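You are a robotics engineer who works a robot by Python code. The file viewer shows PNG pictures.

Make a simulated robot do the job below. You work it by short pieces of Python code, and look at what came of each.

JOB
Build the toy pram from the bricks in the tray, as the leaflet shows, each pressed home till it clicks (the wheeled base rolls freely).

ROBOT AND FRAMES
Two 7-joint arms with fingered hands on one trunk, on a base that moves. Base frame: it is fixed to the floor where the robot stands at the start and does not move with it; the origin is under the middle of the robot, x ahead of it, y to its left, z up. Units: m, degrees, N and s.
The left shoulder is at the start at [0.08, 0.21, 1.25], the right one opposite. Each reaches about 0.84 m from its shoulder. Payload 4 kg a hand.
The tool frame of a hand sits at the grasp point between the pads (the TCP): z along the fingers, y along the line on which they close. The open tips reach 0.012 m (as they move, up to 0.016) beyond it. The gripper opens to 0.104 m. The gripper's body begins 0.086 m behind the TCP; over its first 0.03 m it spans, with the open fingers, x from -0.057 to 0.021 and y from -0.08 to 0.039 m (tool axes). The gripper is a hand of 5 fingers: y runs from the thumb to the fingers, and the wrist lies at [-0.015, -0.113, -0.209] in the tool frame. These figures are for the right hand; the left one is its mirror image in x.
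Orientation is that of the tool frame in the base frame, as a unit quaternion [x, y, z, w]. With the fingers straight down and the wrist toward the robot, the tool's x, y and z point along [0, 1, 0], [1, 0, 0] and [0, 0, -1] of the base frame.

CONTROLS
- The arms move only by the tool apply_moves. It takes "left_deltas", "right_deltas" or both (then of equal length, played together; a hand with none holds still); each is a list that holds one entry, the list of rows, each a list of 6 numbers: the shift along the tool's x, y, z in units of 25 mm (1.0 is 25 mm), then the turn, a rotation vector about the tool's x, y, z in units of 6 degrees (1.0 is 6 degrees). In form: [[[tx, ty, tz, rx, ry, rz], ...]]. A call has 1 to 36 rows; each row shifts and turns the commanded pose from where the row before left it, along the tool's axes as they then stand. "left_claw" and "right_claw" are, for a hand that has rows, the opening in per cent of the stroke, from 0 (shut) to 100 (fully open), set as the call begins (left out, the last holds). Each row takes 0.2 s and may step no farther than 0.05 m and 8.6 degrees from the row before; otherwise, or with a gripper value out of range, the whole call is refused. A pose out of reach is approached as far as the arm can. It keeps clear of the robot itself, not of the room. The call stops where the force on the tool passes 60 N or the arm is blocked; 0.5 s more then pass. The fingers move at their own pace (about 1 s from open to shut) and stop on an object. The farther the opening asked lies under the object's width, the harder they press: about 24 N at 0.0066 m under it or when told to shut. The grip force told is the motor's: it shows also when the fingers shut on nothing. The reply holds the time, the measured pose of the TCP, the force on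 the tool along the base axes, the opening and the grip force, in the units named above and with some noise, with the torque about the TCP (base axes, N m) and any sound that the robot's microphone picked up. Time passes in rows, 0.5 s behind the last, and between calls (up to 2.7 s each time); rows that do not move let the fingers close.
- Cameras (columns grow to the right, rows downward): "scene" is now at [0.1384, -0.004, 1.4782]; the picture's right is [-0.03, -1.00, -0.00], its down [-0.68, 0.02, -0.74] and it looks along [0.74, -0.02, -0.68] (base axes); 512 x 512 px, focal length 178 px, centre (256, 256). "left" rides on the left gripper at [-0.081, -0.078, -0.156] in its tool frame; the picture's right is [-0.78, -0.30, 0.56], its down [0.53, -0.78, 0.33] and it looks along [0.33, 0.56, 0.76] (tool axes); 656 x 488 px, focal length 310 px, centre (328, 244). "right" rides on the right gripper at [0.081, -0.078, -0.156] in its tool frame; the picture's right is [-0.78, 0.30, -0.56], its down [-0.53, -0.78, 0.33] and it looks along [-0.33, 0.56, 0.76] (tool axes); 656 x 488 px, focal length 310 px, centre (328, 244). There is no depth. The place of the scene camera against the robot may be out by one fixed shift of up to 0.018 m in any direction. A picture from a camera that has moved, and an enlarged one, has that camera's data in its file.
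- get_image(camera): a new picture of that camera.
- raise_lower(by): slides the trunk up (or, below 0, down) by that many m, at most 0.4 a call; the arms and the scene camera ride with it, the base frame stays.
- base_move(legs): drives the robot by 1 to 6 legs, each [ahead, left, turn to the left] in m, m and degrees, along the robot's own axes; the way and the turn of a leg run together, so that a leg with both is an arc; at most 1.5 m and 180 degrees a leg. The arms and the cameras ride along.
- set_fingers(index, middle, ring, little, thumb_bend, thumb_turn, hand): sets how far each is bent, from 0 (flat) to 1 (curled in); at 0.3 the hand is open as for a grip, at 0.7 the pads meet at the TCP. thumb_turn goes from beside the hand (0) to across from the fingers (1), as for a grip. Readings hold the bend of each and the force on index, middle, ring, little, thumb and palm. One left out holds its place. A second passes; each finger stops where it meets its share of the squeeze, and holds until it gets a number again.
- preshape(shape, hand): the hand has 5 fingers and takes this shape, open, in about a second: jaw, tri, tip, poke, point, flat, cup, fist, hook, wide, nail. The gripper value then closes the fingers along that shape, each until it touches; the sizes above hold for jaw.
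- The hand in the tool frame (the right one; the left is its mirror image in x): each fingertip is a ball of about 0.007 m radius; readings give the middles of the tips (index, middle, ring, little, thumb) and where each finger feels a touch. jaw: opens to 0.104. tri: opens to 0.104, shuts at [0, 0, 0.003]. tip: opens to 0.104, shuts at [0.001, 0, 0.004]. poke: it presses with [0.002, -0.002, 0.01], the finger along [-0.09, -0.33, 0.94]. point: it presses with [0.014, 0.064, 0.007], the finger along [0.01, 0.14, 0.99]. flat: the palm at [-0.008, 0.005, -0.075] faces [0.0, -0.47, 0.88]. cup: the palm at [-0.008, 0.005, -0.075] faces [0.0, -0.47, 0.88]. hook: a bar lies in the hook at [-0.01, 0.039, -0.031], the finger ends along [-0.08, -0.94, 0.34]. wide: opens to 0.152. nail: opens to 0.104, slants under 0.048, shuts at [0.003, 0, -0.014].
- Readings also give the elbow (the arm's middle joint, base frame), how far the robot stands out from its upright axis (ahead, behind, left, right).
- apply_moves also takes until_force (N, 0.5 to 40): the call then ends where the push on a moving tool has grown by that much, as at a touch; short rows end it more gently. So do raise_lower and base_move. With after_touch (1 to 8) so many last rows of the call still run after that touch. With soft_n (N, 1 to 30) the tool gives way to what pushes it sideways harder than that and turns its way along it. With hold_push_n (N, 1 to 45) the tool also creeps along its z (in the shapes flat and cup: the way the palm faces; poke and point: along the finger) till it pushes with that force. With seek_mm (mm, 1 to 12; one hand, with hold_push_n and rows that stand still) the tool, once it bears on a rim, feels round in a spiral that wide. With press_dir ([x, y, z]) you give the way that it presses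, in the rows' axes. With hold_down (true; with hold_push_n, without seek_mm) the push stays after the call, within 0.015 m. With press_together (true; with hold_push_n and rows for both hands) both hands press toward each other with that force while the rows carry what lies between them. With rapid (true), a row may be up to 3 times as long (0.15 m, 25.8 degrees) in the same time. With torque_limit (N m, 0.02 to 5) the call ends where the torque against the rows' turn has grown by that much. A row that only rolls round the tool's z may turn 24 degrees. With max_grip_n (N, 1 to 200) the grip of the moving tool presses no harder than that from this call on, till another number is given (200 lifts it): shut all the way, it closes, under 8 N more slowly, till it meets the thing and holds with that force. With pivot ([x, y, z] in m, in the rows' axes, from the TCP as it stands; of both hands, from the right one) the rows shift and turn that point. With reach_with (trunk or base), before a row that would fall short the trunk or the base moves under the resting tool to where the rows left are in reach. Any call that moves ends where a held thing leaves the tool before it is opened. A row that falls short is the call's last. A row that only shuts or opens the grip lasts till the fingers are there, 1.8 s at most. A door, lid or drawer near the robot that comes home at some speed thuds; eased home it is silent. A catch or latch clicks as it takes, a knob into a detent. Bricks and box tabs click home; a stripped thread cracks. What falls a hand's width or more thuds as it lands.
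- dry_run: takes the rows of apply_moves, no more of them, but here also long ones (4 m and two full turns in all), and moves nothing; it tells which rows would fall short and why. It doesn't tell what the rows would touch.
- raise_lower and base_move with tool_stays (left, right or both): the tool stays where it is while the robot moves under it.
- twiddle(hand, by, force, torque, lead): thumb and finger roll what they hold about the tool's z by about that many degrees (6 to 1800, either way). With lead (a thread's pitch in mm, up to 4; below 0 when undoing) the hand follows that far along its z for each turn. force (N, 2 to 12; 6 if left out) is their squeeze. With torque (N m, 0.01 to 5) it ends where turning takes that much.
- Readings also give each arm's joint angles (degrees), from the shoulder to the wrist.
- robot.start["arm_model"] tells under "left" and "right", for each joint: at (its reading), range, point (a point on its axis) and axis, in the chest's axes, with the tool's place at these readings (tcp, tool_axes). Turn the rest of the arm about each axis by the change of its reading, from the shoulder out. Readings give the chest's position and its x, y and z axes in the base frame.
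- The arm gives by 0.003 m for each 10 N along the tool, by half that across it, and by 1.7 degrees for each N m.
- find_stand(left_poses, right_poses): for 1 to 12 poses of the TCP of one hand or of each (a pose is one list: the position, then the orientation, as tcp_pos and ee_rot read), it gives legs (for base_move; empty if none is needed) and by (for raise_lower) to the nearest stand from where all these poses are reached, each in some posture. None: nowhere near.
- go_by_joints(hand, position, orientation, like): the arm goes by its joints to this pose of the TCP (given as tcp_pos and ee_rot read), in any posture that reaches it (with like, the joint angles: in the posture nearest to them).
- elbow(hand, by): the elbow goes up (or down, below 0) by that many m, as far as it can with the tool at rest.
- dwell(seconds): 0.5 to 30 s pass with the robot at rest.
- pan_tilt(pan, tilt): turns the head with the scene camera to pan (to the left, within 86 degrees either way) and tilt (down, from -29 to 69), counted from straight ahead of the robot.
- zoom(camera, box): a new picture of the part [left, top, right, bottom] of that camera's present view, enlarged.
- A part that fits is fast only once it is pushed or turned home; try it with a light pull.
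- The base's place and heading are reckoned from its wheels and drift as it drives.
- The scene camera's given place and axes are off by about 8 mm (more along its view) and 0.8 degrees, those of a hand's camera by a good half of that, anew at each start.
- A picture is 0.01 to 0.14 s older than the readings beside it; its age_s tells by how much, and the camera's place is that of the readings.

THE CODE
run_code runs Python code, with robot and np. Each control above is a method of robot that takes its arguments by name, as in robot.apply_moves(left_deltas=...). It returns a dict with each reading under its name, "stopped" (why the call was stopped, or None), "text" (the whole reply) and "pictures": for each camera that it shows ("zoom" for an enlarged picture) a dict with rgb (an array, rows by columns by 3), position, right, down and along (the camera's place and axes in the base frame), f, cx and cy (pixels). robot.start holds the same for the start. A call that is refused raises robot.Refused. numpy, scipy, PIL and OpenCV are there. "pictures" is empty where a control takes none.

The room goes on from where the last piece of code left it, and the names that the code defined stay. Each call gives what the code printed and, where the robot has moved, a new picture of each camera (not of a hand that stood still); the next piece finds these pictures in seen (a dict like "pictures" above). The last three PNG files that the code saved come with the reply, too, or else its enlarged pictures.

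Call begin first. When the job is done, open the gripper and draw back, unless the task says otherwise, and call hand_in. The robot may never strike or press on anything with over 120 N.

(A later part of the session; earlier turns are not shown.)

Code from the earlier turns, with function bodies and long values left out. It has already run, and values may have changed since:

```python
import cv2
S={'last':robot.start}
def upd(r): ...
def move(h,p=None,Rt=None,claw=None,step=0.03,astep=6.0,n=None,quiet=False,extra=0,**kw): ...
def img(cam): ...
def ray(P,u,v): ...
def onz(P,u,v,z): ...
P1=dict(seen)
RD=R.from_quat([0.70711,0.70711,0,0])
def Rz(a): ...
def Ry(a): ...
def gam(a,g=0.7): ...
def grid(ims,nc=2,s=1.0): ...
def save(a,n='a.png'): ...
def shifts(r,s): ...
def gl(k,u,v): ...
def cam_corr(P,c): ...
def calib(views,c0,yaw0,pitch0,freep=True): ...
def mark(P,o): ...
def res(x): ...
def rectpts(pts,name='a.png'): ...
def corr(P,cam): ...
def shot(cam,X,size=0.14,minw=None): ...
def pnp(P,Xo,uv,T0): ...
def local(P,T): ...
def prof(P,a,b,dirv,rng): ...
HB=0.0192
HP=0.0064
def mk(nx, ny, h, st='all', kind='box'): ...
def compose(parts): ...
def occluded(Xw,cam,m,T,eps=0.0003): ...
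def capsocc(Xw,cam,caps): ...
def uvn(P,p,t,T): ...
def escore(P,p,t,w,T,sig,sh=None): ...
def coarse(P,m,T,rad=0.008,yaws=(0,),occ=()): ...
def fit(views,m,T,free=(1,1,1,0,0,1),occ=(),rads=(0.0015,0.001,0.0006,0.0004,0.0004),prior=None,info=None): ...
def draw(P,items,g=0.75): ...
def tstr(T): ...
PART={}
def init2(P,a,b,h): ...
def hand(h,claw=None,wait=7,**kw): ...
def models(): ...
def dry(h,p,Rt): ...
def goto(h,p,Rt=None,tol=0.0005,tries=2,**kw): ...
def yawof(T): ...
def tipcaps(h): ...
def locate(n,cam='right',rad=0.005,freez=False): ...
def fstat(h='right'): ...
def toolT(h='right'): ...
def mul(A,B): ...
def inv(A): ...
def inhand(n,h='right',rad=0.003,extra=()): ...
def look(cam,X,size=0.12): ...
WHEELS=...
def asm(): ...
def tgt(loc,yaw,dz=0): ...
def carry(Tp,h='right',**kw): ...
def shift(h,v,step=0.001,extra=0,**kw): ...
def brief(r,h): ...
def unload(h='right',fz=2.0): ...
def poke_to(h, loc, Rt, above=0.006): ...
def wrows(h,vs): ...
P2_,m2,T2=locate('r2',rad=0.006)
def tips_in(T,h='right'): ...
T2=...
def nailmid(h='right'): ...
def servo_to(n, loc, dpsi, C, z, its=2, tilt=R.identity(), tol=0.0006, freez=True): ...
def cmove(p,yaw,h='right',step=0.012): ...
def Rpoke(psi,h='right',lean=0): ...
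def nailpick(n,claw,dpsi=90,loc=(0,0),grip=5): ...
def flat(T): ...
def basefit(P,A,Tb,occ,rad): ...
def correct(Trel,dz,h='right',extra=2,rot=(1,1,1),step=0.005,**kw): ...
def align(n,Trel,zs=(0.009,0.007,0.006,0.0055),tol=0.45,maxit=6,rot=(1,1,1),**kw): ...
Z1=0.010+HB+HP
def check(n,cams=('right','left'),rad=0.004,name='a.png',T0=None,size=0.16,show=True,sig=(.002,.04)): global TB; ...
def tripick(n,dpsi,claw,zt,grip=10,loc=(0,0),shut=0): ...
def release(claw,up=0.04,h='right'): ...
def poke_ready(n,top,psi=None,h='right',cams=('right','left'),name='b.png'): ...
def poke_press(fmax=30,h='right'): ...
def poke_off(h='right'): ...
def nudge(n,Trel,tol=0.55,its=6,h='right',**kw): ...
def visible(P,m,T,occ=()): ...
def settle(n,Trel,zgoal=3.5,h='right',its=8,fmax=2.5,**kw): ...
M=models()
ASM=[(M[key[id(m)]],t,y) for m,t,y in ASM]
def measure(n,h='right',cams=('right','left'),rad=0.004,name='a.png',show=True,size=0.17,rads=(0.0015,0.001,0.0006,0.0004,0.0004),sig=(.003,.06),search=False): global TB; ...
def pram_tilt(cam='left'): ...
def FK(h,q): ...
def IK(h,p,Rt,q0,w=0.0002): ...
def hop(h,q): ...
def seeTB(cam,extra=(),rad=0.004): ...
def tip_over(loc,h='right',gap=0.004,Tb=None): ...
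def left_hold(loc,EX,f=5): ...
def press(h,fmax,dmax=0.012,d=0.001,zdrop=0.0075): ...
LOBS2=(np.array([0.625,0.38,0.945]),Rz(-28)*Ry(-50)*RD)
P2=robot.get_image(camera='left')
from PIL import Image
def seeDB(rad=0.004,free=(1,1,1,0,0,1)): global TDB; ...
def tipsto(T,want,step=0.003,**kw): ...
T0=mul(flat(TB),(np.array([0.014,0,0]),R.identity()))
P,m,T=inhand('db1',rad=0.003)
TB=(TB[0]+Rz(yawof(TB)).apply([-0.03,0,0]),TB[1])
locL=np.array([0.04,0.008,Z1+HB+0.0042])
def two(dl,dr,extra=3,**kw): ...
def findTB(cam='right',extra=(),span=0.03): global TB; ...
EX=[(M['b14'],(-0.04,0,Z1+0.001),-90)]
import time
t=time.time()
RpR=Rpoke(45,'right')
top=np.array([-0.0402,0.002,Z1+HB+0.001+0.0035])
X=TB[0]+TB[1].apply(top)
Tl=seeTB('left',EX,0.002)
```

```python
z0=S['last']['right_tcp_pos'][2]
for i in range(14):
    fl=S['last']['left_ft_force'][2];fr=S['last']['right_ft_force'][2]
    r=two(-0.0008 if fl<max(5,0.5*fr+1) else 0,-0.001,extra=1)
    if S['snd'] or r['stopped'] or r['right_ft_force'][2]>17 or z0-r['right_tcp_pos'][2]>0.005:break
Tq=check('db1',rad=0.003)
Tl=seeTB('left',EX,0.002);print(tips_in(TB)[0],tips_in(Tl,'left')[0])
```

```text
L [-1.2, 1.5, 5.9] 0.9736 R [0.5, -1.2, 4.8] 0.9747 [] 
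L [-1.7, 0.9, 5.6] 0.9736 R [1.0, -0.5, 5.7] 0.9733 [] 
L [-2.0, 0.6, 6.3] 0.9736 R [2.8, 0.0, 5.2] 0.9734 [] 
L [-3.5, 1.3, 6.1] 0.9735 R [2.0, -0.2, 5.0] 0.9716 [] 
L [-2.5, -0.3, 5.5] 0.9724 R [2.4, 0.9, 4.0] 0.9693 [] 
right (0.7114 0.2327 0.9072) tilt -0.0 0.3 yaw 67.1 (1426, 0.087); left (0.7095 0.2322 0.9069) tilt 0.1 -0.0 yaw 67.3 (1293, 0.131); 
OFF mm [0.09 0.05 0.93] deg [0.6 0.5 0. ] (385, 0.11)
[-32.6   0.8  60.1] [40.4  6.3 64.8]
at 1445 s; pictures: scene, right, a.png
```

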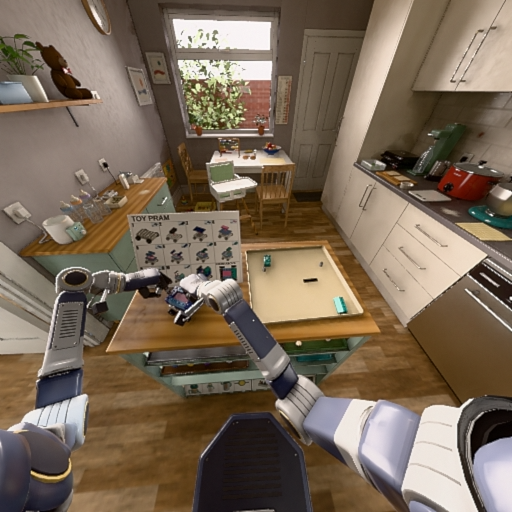

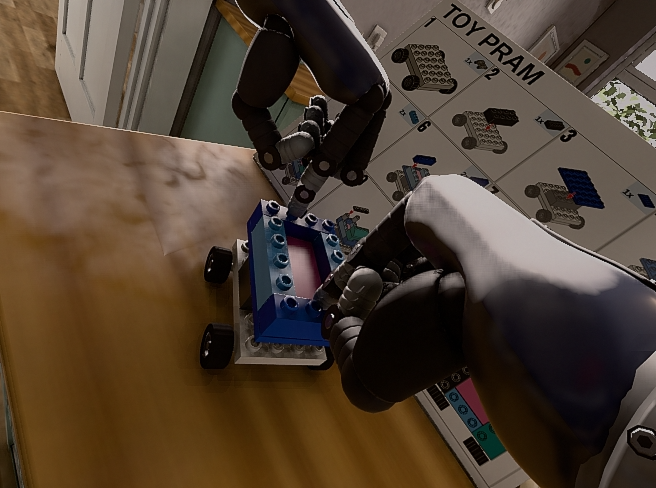

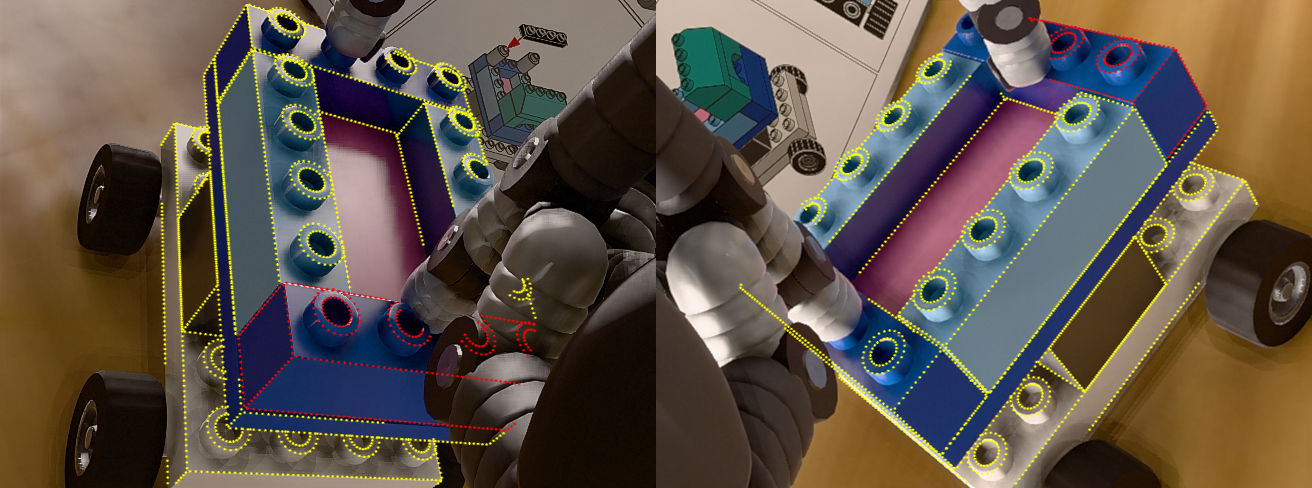

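```python
r=two(0.0015,0.0,extra=1)
r=two(0.0008,0.004,extra=1)
r=shift('right',[0,0,0.009],0.003,extra=1)
top=np.array([-0.0403,0.008,Z1+HB+0.001+0.0042])
Tq=check('db1',rad=0.003,show=False)
tip_over(top,'right',0.004);Tq=check('db1',rad=0.002,show=False);print(tips_in(TB)[0])
tip_over(top,'right',0.001);Tq=check('db1',rad=0.002,show=False);print(tips_in(TB)[0])
for i in range(8):
    fl=S['last']['left_ft_force'][2];fr=S['last']['right_ft_force'][2]
    if fl>2.5 and fr>2:break
    r=two(-0.0008 if fl<2.5 else 0,-0.0008 if fr<2 else 0,extra=2)
    if S['snd'] or r['stopped']:break
Tq=check('db1',rad=0.003)
Tl=seeTB('left',EX,0.002);print(tips_in(TB)[0],tips_in(Tl,'left')[0])
```

```text
L [-1.4, -0.1, 2.9] 0.973 R [3.1, 0.2, 4.3] 0.9692 [] 
L [-0.5, 0.2, 1.8] 0.9752 R [0.8, 0.5, 0.7] 0.9713 [] 
right (0.7100 0.2308 0.9062) tilt 0.0 0.2 yaw 66.5 (1417, 0.053); left (0.7092 0.2302 0.9059) tilt 0.0 0.1 yaw 66.6 (1337, 0.134); 
OFF mm [ 0.1  -0.09  0.96] deg [ 0.3 -0.  -0.1] (478, 0.113)
right (0.7111 0.2309 0.9080) tilt -0.0 0.2 yaw 66.4 (1474, 0.055); left (0.7097 0.2304 0.9059) tilt 0.0 -0.2 yaw 66.9 (1310, 0.133); 
OFF mm [-0.02 -0.09  1.15] deg [ 0.1  0.1 -0.2] (412, 0.126)
[-39.3   7.9  70.3]
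right (0.7092 0.2320 0.9055) tilt 0.1 0.2 yaw 66.5 (1435, 0.053); left (0.7093 0.2299 0.9057) tilt 0.0 0.1 yaw 66.5 (1360, 0.132); 
OFF mm [0.06 0.01 0.94] deg [ 0.5 -0.  -0.2] (408, 0.115)
[-40.5   8.3  67.6]
L [0.4, -0.2, 1.1] 0.9748 R [0.6, 0.4, 0.6] 0.9763 [] 
L [0.5, 0.5, 4.0] 0.9736 R [-0.1, 0.0, 0.7] 0.9773 [] 
L [0.6, 0.5, 3.5] 0.9736 R [-0.2, -0.4, 0.9] 0.9769 [] 
L [1.0, -0.7, 3.2] 0.9736 R [0.1, 0.3, 0.8] 0.9768 [] 
L [1.5, -0.5, 3.0] 0.9737 R [-0.9, -0.7, 2.6] 0.9768 [] 
right (0.7097 0.2316 0.9061) tilt 0.1 0.2 yaw 66.5 (1433, 0.067); left (0.7105 0.2310 0.9053) tilt 0.1 -0.1 yaw 66.9 (1291, 0.133); 
OFF mm [-0.06  0.12  0.98] deg [ 0.5 -0.  -0.6] (399, 0.127)
[-40.1   8.   65.3] [42.8  6.2 64.2]
at 1455 s; pictures: scene, right, a.png
```

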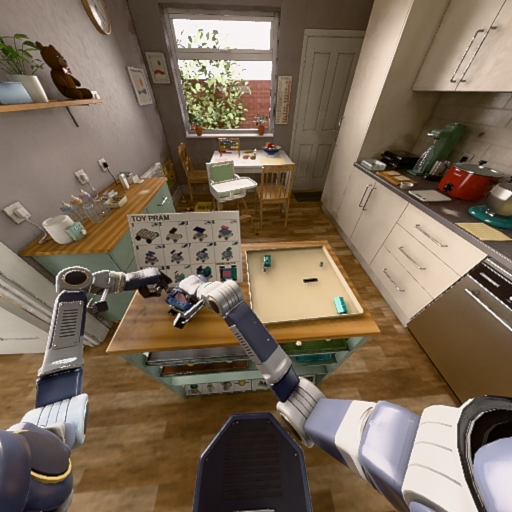

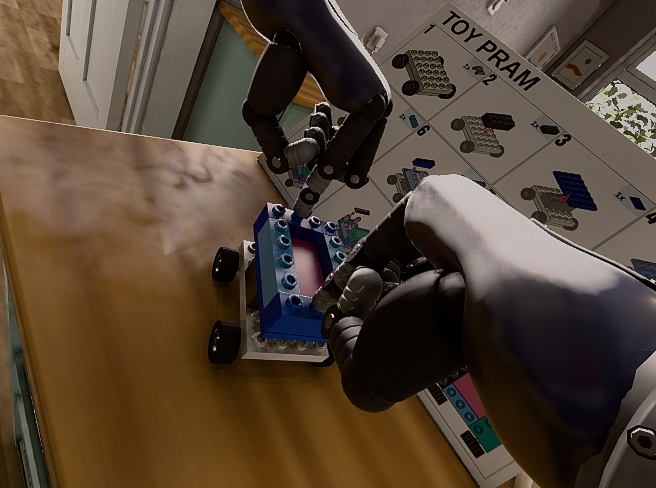

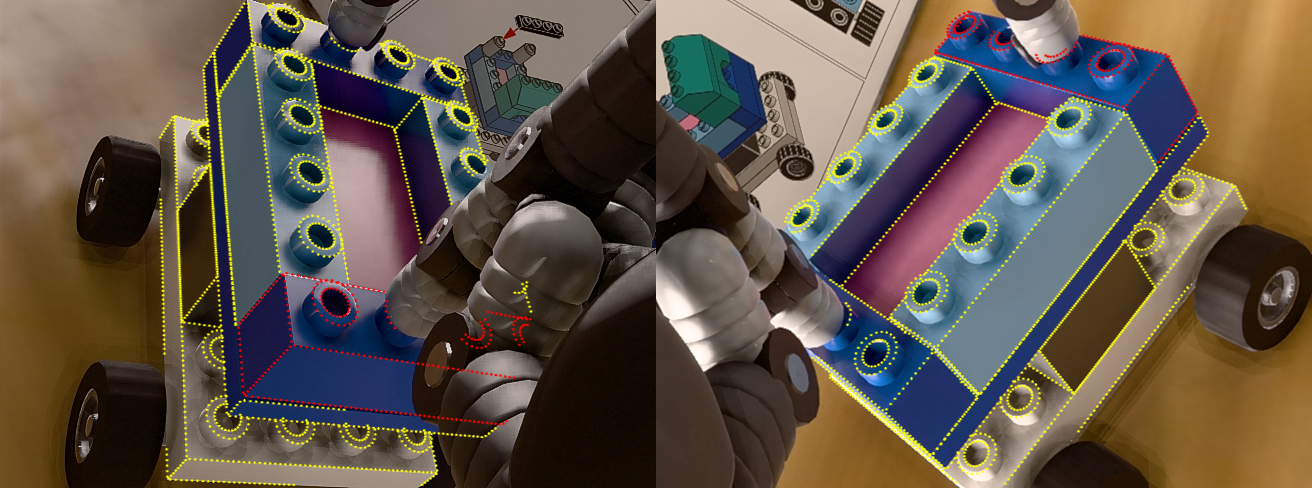

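```python
r=shift('left',[0,0,0.005],0.002,extra=2)
Tl=seeTB('left',EX,0.002);tip_over(locL,'left',0.002,Tl);Tl=seeTB('left',EX,0.002);print(tips_in(Tl,'left')[0])
tip_over(locL,'left',0.0005,Tl);Tl=seeTB('left',EX,0.002);print(tips_in(Tl,'left')[0])
for i in range(8):
    fl=S['last']['left_ft_force'][2];fr=S['last']['right_ft_force'][2]
    if fl>3.5 and fr>2.5:break
    r=two(-0.0008 if fl<3.5 else 0,-0.0006 if fr<2.5 else 0,extra=2)
    if S['snd'] or r['stopped']:break
def tips2():
    global TB
    TB=seeTB('right',EX,0.002);Tl=seeTB('left',EX,0.002);S['dTBleft']=Tl[0]-TB[0];a,b=tips_in(TB)[0],tips_in(Tl,'left')[0];print('   tips',a,b);return a,b
a,b=tips2()
if not S['snd'] and np.abs(b[:2]-[40,8]).max()<2.2 and np.abs(a[:2]-[-40,8]).max()<2.2:
  for i in range(14):
    fl=S['last']['left_ft_force'][2];fr=S['last']['right_ft_force'][2]
    r=two(-0.0008 if fl<max(5,0.5*fr+1) else 0,-0.0012,extra=1)
    if S['snd'] or r['stopped'] or r['right_ft_force'][2]>18:break
    a,b=tips2()
    if np.abs(b[:2]-[40,8]).max()>3.5 or np.abs(a[:2]-[-40,8]).max()>3.5:break
Tq=check('db1',rad=0.003)
```

```text
[39.7  7.8 68.8]
[40.5  4.7 65.8]
L [-0.6, 1.2, 3.7] 0.9744 R [-0.7, -0.9, 2.9] 0.9749 [] 
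   tips [-39.7   8.6  64.9] [41.8 11.3 65.2]
right (0.7090 0.2325 0.9065) tilt 0.1 0.2 yaw 67.0 (1388, 0.075); left (0.7088 0.2320 0.9062) tilt -0.0 -0.0 yaw 67.1 (1302, 0.132); 
OFF mm [-0.02  0.04  0.82] deg [ 0.7  0.5 -0.4] (369, 0.127)
at 1461 s; pictures: scene, a.png
```

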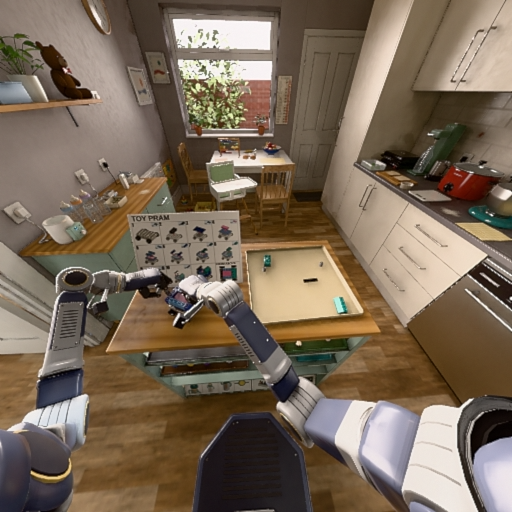

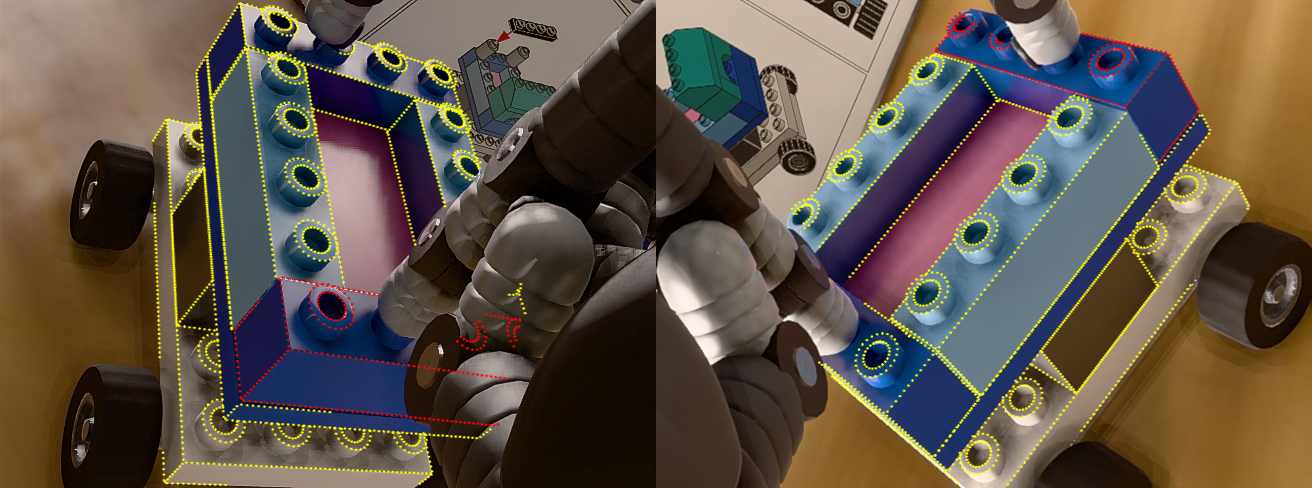

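```python
r=two(TB[1].apply([-0.001,-0.002,0.0008]),0,extra=2);a,b=tips2()
if np.abs(b[:2]-[40,8]).max()>2.2:
    r=two(TB[1].apply(np.r_[([40,8]-b[:2])*0.0006,0]),0,extra=2);a,b=tips2()
if np.abs(b[:2]-[40,8]).max()<2.6 and np.abs(a[:2]-[-40,8]).max()<2.2:
  for i in range(14):
    fl=S['last']['left_ft_force'][2];fr=S['last']['right_ft_force'][2]
    r=two(-0.0008 if fl<max(5,0.5*fr+1) else 0,-0.0012 if fl>0.35*fr else 0,extra=1)
    if S['snd'] or r['stopped'] or r['right_ft_force'][2]>18:break
    a,b=tips2()
    if np.abs(b[:2]-[40,8]).max()>3.8 or np.abs(a[:2]-[-40,8]).max()>3.5:break
Tq=check('db1',rad=0.003)
```

```text
L [0.4, 0.1, 0.7] 0.9744 R [1.7, -0.8, 4.2] 0.9749 [] 
   tips [-39.    8.7  65.1] [37.6  2.4 66.6]
L [0.7, -0.4, 2.2] 0.9754 R [-0.7, -0.1, 4.7] 0.9747 [] 
   tips [-39.3   8.   65.1] [40.5  8.  67. ]
L [-1.4, -0.8, 1.8] 0.975 R [1.2, 0.0, 4.8] 0.9752 [] 
   tips [-38.4   7.4  65.2] [44.6 13.3 65.9]
right (0.7093 0.2303 0.9063) tilt -0.0 0.2 yaw 67.0 (1443, 0.052); left (0.7088 0.2298 0.9060) tilt -0.1 0.2 yaw 67.0 (1315, 0.128); 
OFF mm [0.04 0.09 0.9 ] deg [ 0.6  0.5 -0.2] (356, 0.123)
at 1465 s; pictures: scene, a.png
```

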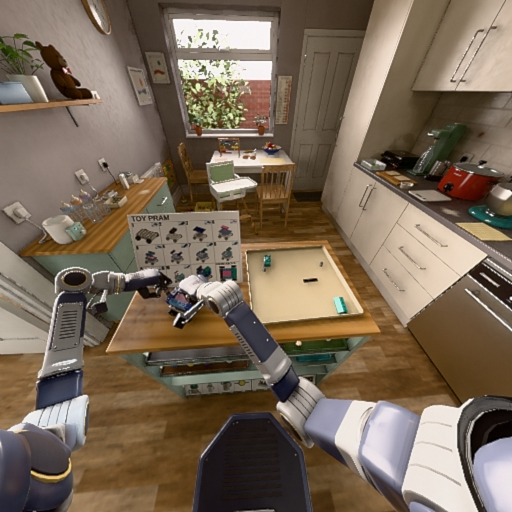

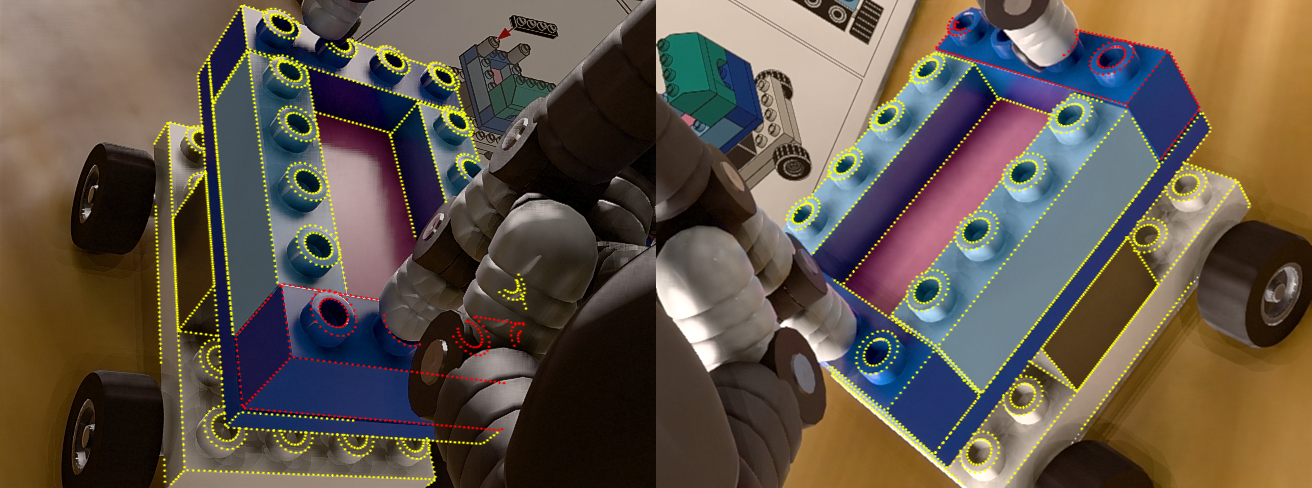

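```python
r=upd(robot.dwell(seconds=0.5))
print({k:r[k] for k in r if k.startswith('left_')})
am=robot.start['arm_model']['left']
print([ (j['range']) for j in am['joints']] if 'joints' in am else am.keys())
print(r['right_ft_force']);a,b=tips2()
save(grid([draw(S['Pright'],[(S['A'],TB)]),draw(S['Pleft'],[(S['A'],(TB[0]+S['dTBleft'],TB[1]))])],2))
```

```text
{'left_tcp_pos': [0.7176, 0.2754, 0.9751], 'left_ee_rot': [0.939, 0.296, 0.009, 0.174], 'left_ft_force': [-0.7, 0.6, 1.7], 'left_mean force': [-1.01, 0.31, 1.31], 'left_moment': [0.0, 0.02, 0.03], 'left_width': 0.0, 'left_grasp_force': 0.0, 'left_shape': 'poke', 'left_bend': [0.71, 0.93, 0.95, 0.96, 1.0, 1.0], 'left_finger forces': [1.4, 0.1, 0.0, 0.0, 0.0, 0.1], 'left_fingertips': [[-0.0018, -0.001, 0.0035], [0.0092, -0.0037, -0.0468], [0.0241, -0.0067, -0.0549], [0.038, -0.0079, -0.0616], [-0.0065, -0.0027, -0.0408]], 'left_touch': [[-0.0028, -0.0002, 0.009], None, None, None, None], 'left_joint angles': [60.1, 39.4, -41.3, 81.3, 80.3, -89.4, -58.7], 'left_elbow': [0.3753, 0.3708, 1.0111]}
dict_keys(['at', 'range', 'point', 'axis', 'slides', 'tcp', 'tool_axes'])
[1.4, -0.8, 4.3]
   tips [-37.2   9.1  66.3] [45.4 10.3 64.7]
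at 1466 s; pictures: scene, a.png
```

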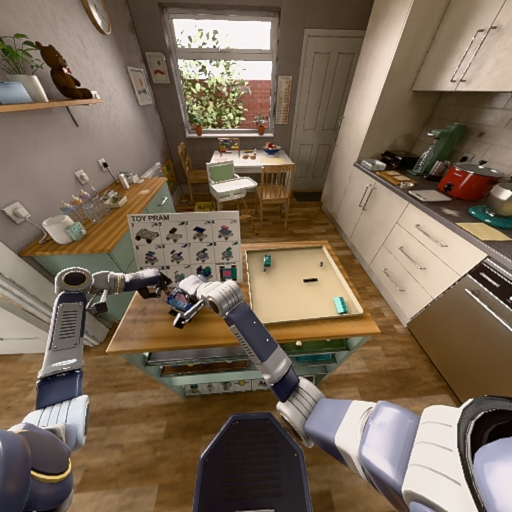

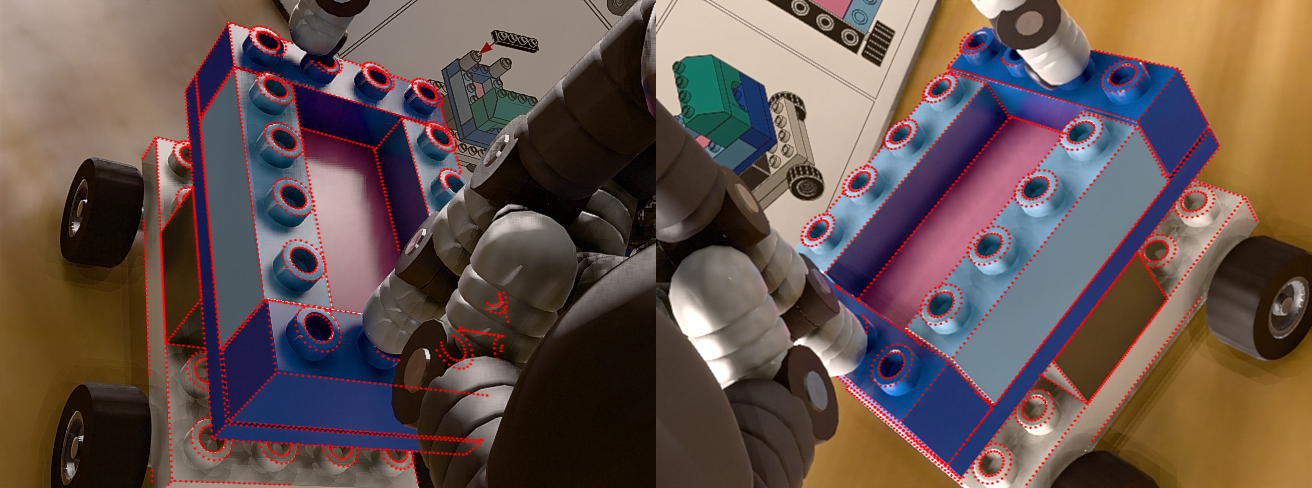

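```python
r=two(0.001,0.005,extra=1)
r=two(0.012,0.010,extra=1)
print(am['range']);print(S['last']['left_joint angles'],S['last']['right_joint angles'],robot.start['arm_model']['right']['range'])
```

```text
L [-0.8, 0.0, 0.4] 0.9755 R [0.1, 0.1, 0.2] 0.9739 [] 
L [0.1, 0.8, -0.4] 0.9871 R [-0.5, 0.4, -0.3] 0.9873 [] 
[[-107.0, 107.0], [-66.0, 124.0], [-147.0, 147.0], [2.0, 147.0], [-164.0, 164.0], [-115.0, 115.0], [-172.0, 172.0]]
[59.8, 40.5, -40.7, 82.3, 80.8, -90.2, -56.9] [-41.5, 30.3, -0.4, 88.6, 7.2, -62.4, -1.2] [[-107.0, 107.0], [-66.0, 124.0], [-147.0, 147.0], [2.0, 147.0], [-164.0, 164.0], [-115.0, 115.0], [-172.0, 172.0]]
at 1468 s; pictures: scene, right, left
```

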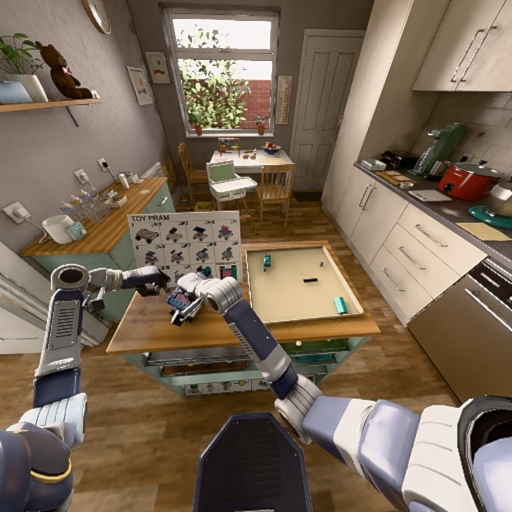

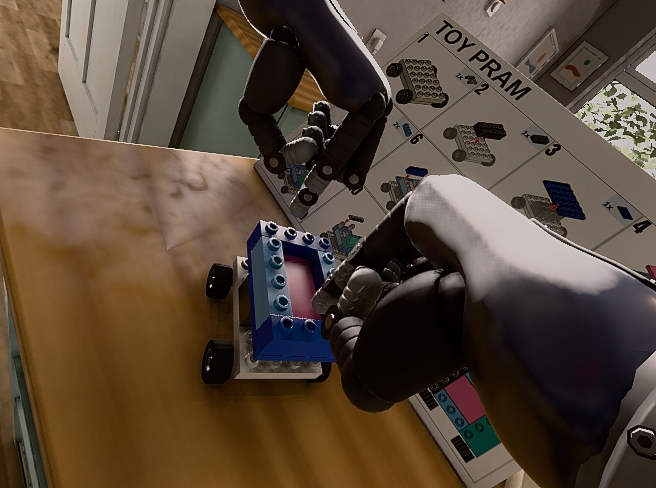

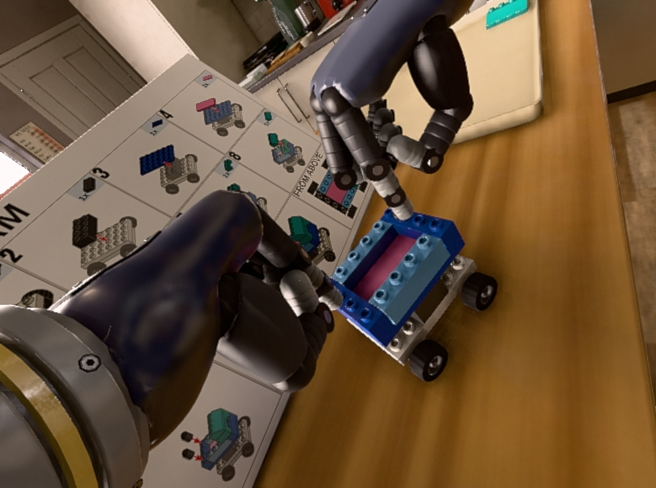

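```python
findTB('right',EX,0.012);Tl=seeTB('left',EX,0.004);S['dTBleft']=Tl[0]-TB[0]
locT=np.array([0.018,0.0,Z1+HP])
tip_over(locT,'left',0.026,Tl);Tl=seeTB('left',EX,0.002);print(tips_in(Tl,'left')[0])
tip_over(locT,'left',0.015,Tl);Tl=seeTB('left',EX,0.002);print(tips_in(Tl,'left')[0])
tip_over(locT,'left',0.005,Tl);Tl=seeTB('left',EX,0.002);print(tips_in(Tl,'left')[0]);brief(S['last'],'left');brief(S['last'],'right')
for i in range(14):
    if S['last']['left_ft_force'][2]>10:break
    r=shift('left',[0,0,-0.0015],0.001,extra=1);print(r['left_ft_force'],r['left_finger forces'])
    if r['stopped'] or np.hypot(*r['left_ft_force'][:2])>5:break
a,b=tips2()
save(grid([draw(S['Pright'],[(S['A'],TB)]),draw(S['Pleft'],[(S['A'],(TB[0]+S['dTBleft'],TB[1]))])],2))
```

```text
right (0.7061 0.2250 0.9064) tilt 0.0 0.3 yaw 66.8 (1748, 0.089)
[18.4 -1.  75.3]
[17.7  0.7 64.9]
[18.2  0.3 53.2]
left t 1473.1 pos [0.7135, 0.2447, 0.9611] F [-0.4, 0.3, 0.5] w 0.0 g 0.0 stop: 
right t 1473.1 pos [0.6873, 0.1956, 0.9871] F [0.0, -0.2, 0.3] w 0.0 g 0.0 stop: 
[0.0, 0.2, -0.2] [0.0, 0.1, 0.0, 0.0, 0.0, 0.1]
[-0.7, -0.6, 0.5] [0.0, 0.0, 0.1, 0.0, 0.0, 0.1]
[0.5, 0.5, 0.8] [0.6, 0.1, 0.0, 0.0, 0.0, 0.0]
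[0.7, 0.0, 4.6] [4.7, 0.1, 0.1, 0.1, 0.0, 0.0]
[1.0, -0.9, 5.9] [6.2, 0.0, 0.1, 0.0, 0.0, 0.0]
[-0.2, 0.4, 7.9] [7.9, 0.1, 0.1, 0.1, 0.1, 0.1]
[-0.2, 0.0, 11.1] [11.3, 0.0, 0.1, 0.1, 0.1, 0.1]
   tips [-34.1   9.2  76.9] [18.4 -0.5 49. ]
at 1479 s; pictures: scene, left, a.png
```

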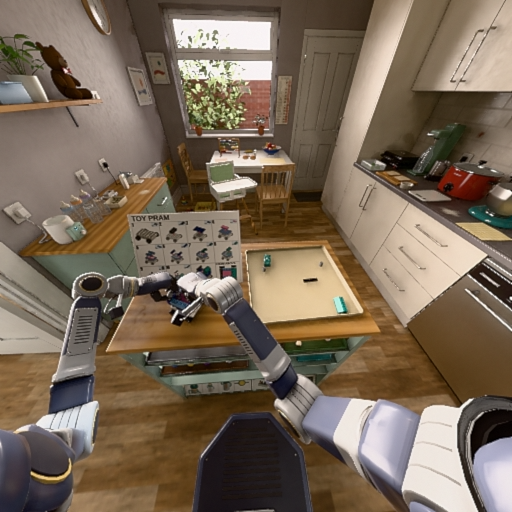

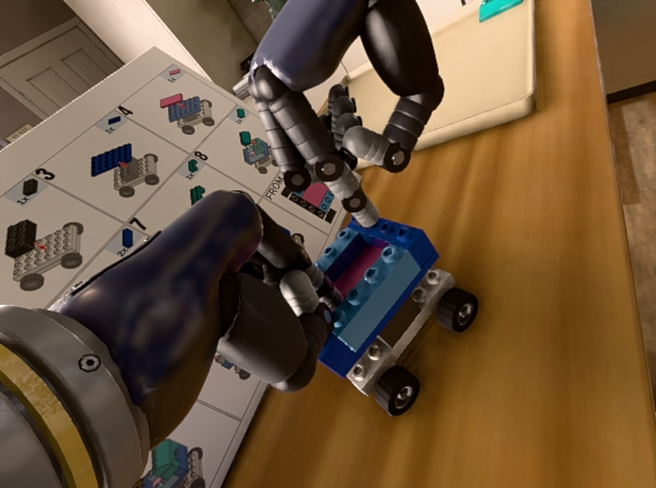

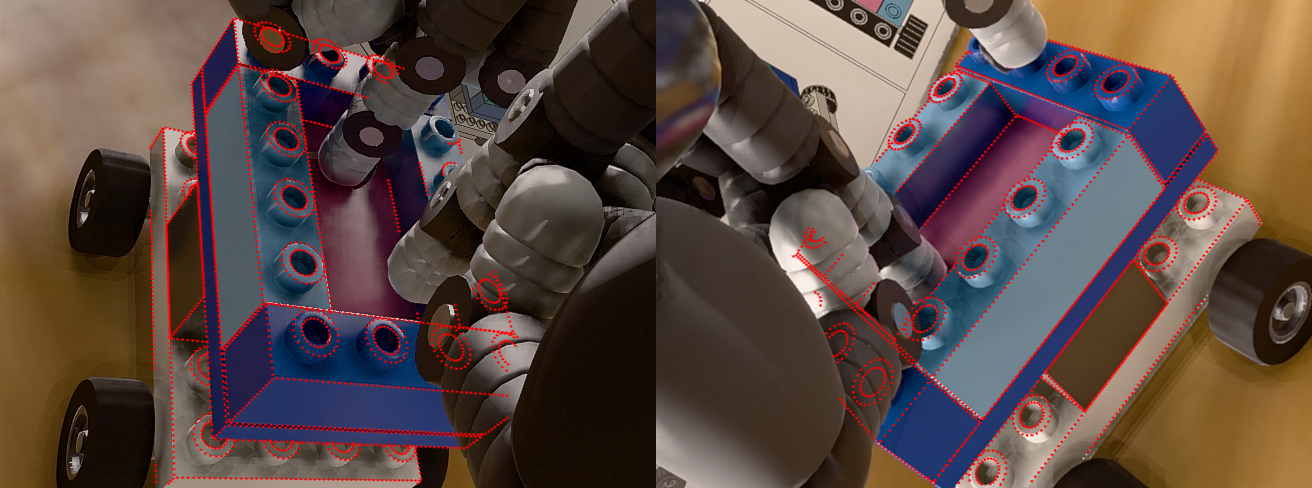

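```python
top=np.array([-0.0405,0.0075,Z1+HB+0.001+0.0042])
for g in (0.006,0.003,0.001):
    tip_over(top,'right',g);TB=seeTB('right',EX,0.002);print(tips_in(TB)[0])
z0=S['last']['right_tcp_pos'][2]
for i in range(18):
    fl=S['last']['left_ft_force'][2];fr=S['last']['right_ft_force'][2]
    r=two(-0.0008 if fl<max(10,0.7*fr) else 0,-0.0012,extra=1)
    if S['snd'] or r['stopped'] or r['right_ft_force'][2]>18:break
    TB=seeTB('right',EX,0.002);a=tips_in(TB)[0];print('    ',a)
    if np.abs(a[:2]-[-40,8]).max()>3.5:break
Tq=check('db1',rad=0.003)
```

```text
[-40.5   7.3  73.7]
[-40.1   7.7  69.7]
[-40.2   7.2  68.2]
L [-2.3, -0.1, 11.2] 0.9561 R [0.6, -0.2, 0.1] 0.9772 [] 
     [-39.9   6.8  66.8]
L [-2.8, 0.7, 11.9] 0.9561 R [0.6, -1.1, 0.7] 0.9768 [] 
     [-40.2   7.4  66.1]
L [-2.1, 0.5, 10.8] 0.9561 R [1.1, -0.3, 1.9] 0.9763 [] 
     [-39.9   8.   65.3]
L [-1.2, 1.0, 10.1] 0.9562 R [0.1, -0.6, 3.2] 0.9758 [] 
     [-39.9   7.7  64.8]
L [-1.0, 0.9, 10.6] 0.9561 R [0.4, 1.3, 5.5] 0.9747 [] 
     [-39.5   7.4  64.4]
L [-1.7, 0.3, 11.2] 0.9562 R [-1.7, 0.3, 6.7] 0.9745 [] 
     [-39.4   7.3  64.2]
L [-1.0, 1.7, 10.1] 0.9562 R [-2.3, -1.4, 9.5] 0.9742 [] 
     [-37.6   7.   64. ]
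L [-0.8, 0.9, 11.5] 0.9562 R [-0.2, 0.2, 9.2] 0.9719 [] 
     [-37.4   7.   63.1]
L [-2.3, 0.7, 11.1] 0.9564 R [0.1, -0.2, 11.3] 0.9721 [] 
     [-38.4   9.1  63.1]
L [0.9, 1.9, 10.7] 0.9562 R [-3.2, -0.5, 13.7] 0.9718 ['heard: click'] 
right (0.7069 0.2251 0.9066) tilt 0.1 0.2 yaw 66.9 (1188, 0.077); left (0.7070 0.2244 0.9061) tilt 0.1 0.1 yaw 67.0 (1091, 0.13); 
OFF mm [-0.13 -0.19  0.19] deg [-0.2  0.7 -0.4] (254, 0.114)
at 1492 s; pictures: scene, right, a.png
```

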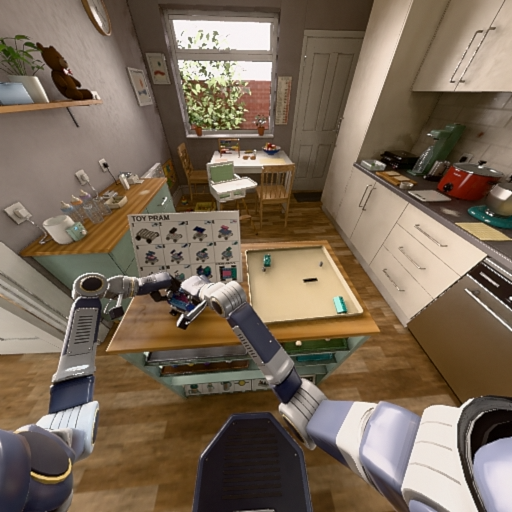

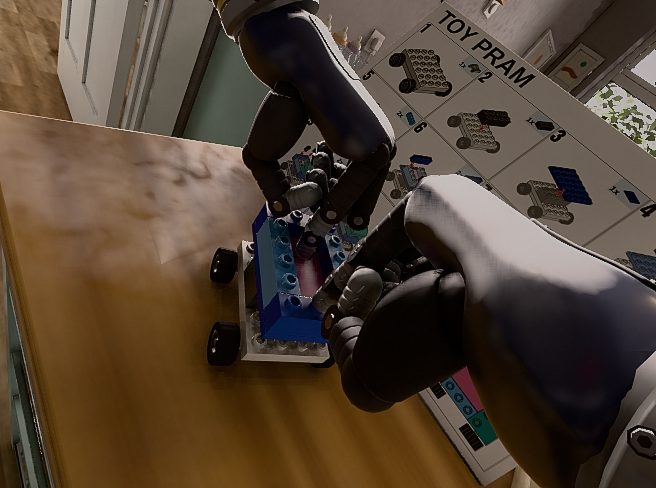

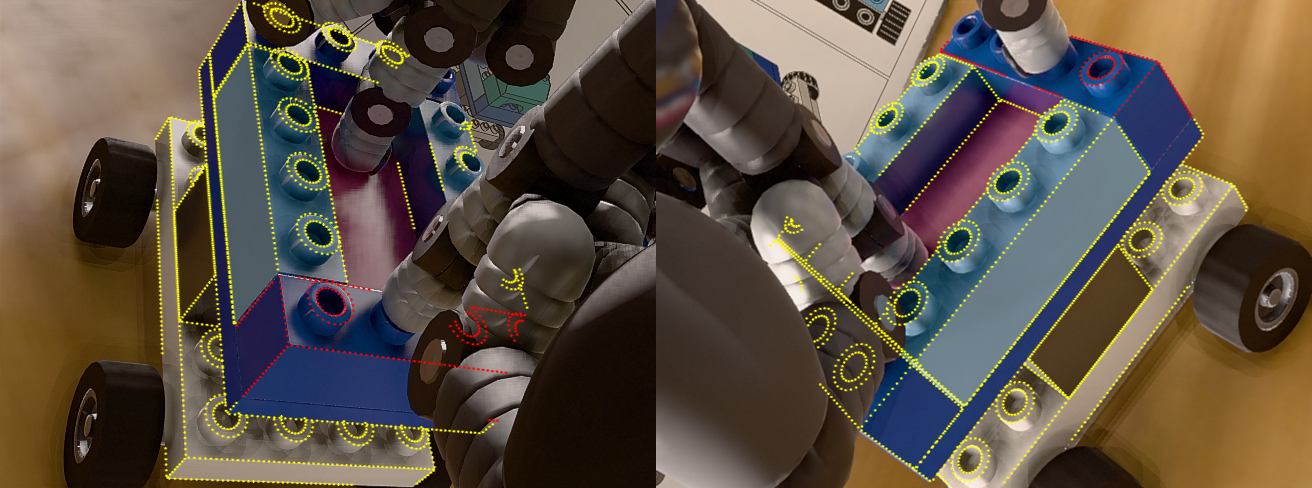

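```python
r=shift('right',[0,0,0.012],0.002,extra=1);brief(r,'right')
r=shift('right',TB[1].apply([-0.01,0,0.03]),0.01)
r=shift('left',[0,0,0.009],0.0015,extra=2);brief(r,'left')
r=shift('left',[0,0,0.04],0.006)
ASM.append((M['b14'],(-0.04,0,Z1),-90))
move('left',[0.66,0.36,1.01],Rz(-42)*Ry(-30)*RD,quiet=True,astep=4,step=0.02)
move('left',*LOBS2,quiet=True,astep=4,step=0.02,extra=1)
move('right',[0.68,0.10,1.0],Rz(-24)*RD*Ry(25),quiet=True,astep=5,extra=2)
findTB('right',(),0.012)
P=img('right');Image.fromarray(gam(P['rgb'],0.7)).save('a.png')
```

```text
right t 1493.9 pos [0.6868, 0.187, 0.9773] F [0.2, 0.6, 0.4] w 0.0 g 0.1 stop: 
left t 1497.6 pos [0.7158, 0.2424, 0.9594] F [0.4, 0.4, 0.9] w 0.0 g 0.0 stop: 
right (0.7057 0.2243 0.9062) tilt 0.1 0.3 yaw 67.0 (1986, 0.117)
at 1507 s; pictures: scene, right, left, a.png
```

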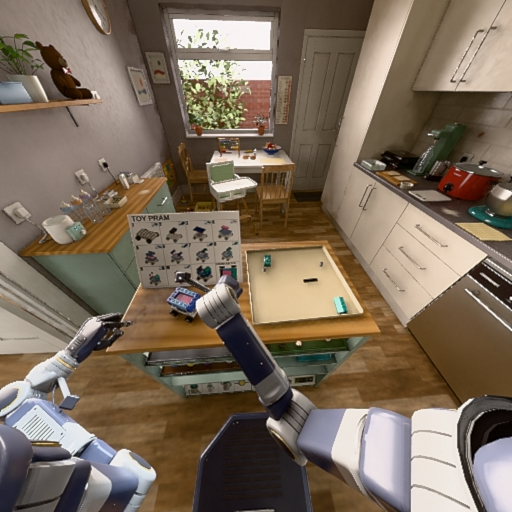

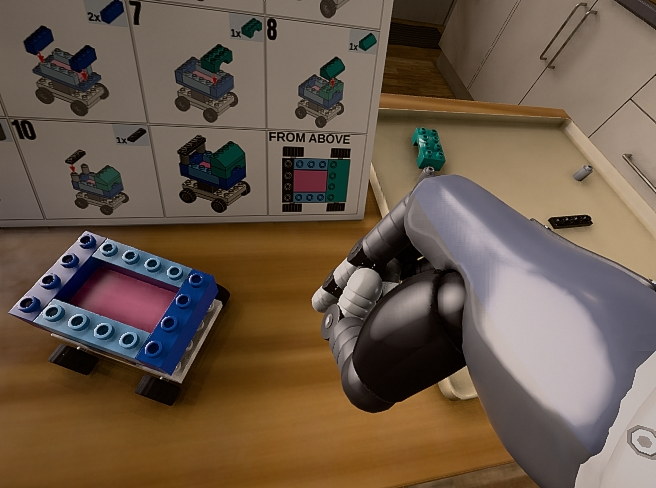

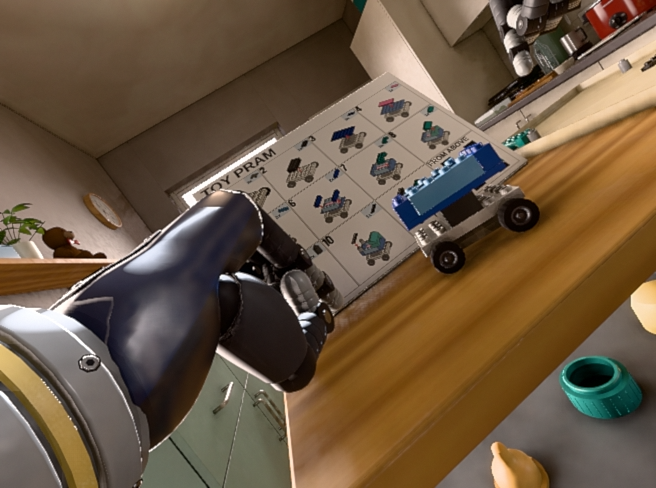

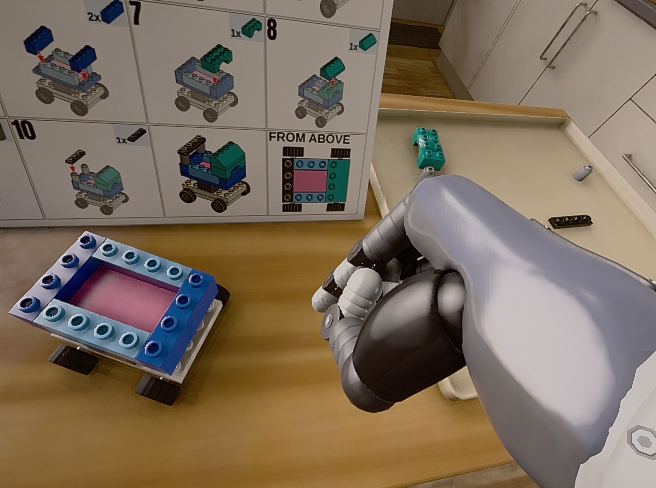

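```python
def Z(cam,box,g=0.7): return gam(robot.zoom(camera=cam,box=box)['pictures']['zoom']['rgb'],g)
a=[Z('right',[135,10,275,115]),Z('right',[255,15,395,120]),Z('right',[40,120,180,225]),Z('right',[170,110,360,230])]
a=[cv2.resize(x,(656,488)) for x in a]
save(grid(a,2),'a.png')
save(grid([cv2.resize(Z('left',[375,130,555,280]),(656,546)),cv2.resize(Z('right',[385,110,475,185]),(656,546))],2),'b.png')
```

```text
at 1507 s; pictures: a.png, b.png
```

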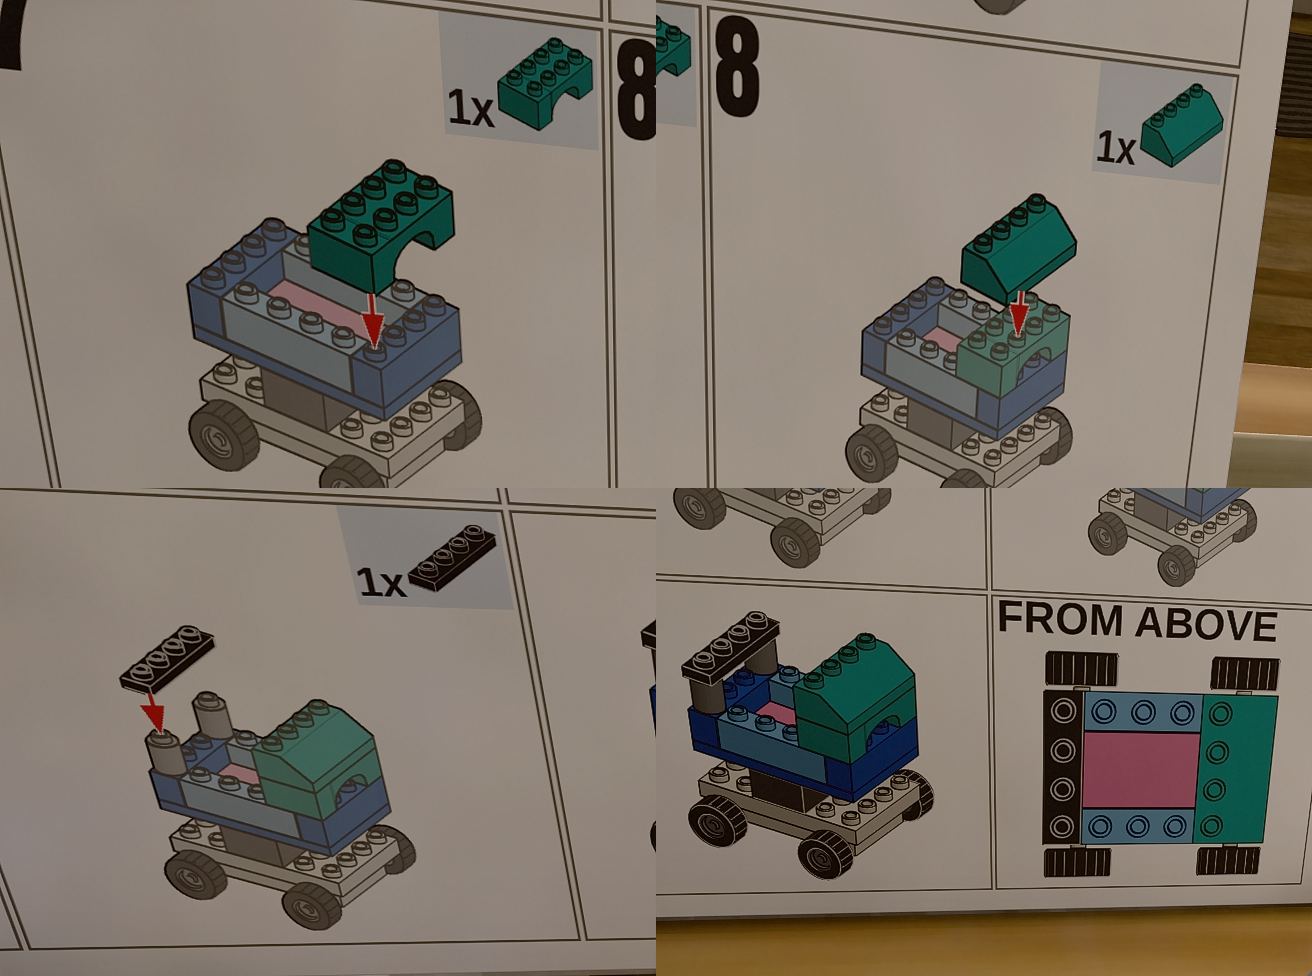

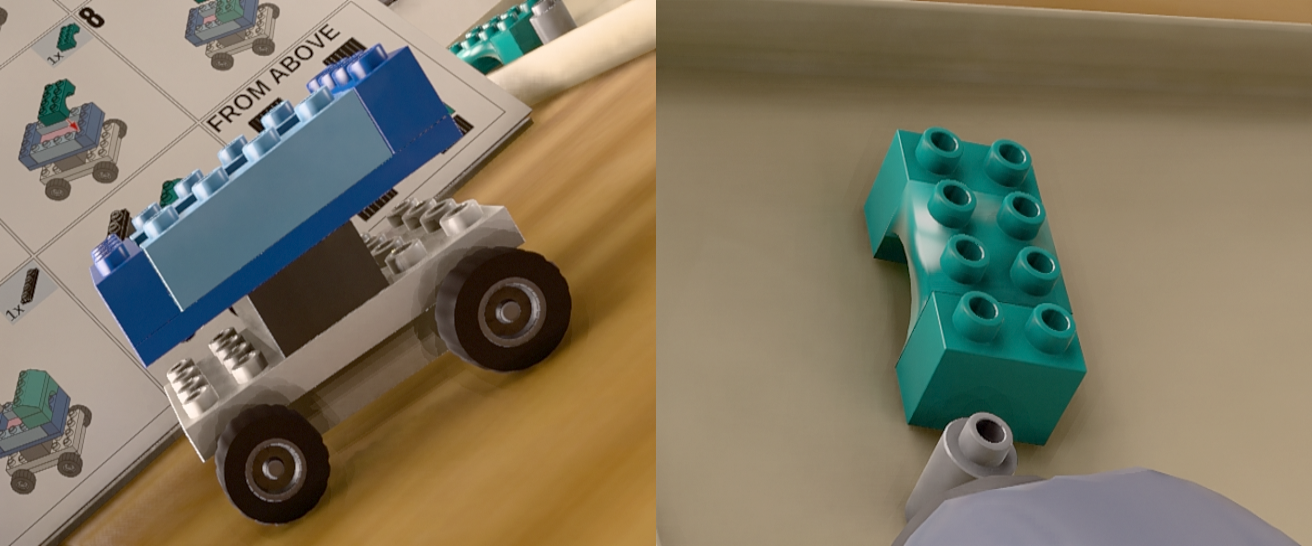

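```python
P=corr(img('right'),'right')
print('leaflet corner',onz(P,363,219,0.886))
d=ray(P,392,0);print(P['position'],d)
c=onz(P,363,219,0.886)
print('edge pt if same y',P['position']+d*(c[1]-P['position'][1])/d[1])
T0=init2(P,(385+(1015-656)/656*90,110+360/546*75),(385+(965-656)/656*90,110+137/546*75),HB);print(tstr(T0))
PART['arch']=('arch',T0)
P1,m,T=locate('arch',rad=0.006)
P2,m2,T2=locate('r1',rad=0.008)
print(mul(inv(T),T2)[0])
save(grid([draw(P1,[(m,T)]),draw(P2,[(m2,T2)])],2))
```

```text
leaflet corner [0.826  0.0198 0.886 ]
[0.6139 0.1353 1.1642] (array([0.6139, 0.1353, 1.1642]), array([ 0.9053, -0.3154, -0.2845]))
Traceback (most recent call last):
  File "code146", line 5, in <module>
    print('edge pt if same y',P['position']+d*(c[1]-P['position'][1])/d[1])
                                            ~^^~~~~~~~~~~~~~~~~~~~~~~
TypeError: can't multiply sequence by non-int of type 'numpy.float64'
at 1507 s; pictures: none, as the robot has not moved
```

```python
o,d=ray(P,392,0)
for yy in (0.02,0.03,0.04): print('edge pt if y',yy,o+d*(yy-o[1])/d[1])
print('bottom edge left',onz(P,0,230,0.886))
T0=init2(P,(385+(1015-656)/656*90,110+360/546*75),(385+(965-656)/656*90,110+137/546*75),HB);print(tstr(T0))
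PART['arch']=('arch',T0)
P1,m,T=locate('arch',rad=0.006)
P2,m2,T2=locate('r1',rad=0.008)
print(mul(inv(T),T2)[0])
save(grid([draw(P1,[(m,T)]),draw(P2,[(m2,T2)])],2))
```

```text
edge pt if y 0.02 [0.9448 0.02   1.0602]
edge pt if y 0.03 [0.9161 0.03   1.0693]
edge pt if y 0.04 [0.8874 0.04   1.0783]
bottom edge left [0.8053 0.3692 0.886 ]
(0.9431 -0.0933 0.8890) tilt 0.0 0.0 yaw -8.4
arch (0.9423 -0.0933 0.8890) tilt 0.0 0.0 yaw -6.4 (510, 0.091)
r1 (0.8875 -0.0741 0.8890) tilt 0.0 0.0 yaw 0.0 (85, 0.085)
[-0.0566  0.013   0.    ]
at 1507 s; pictures: a.png
```

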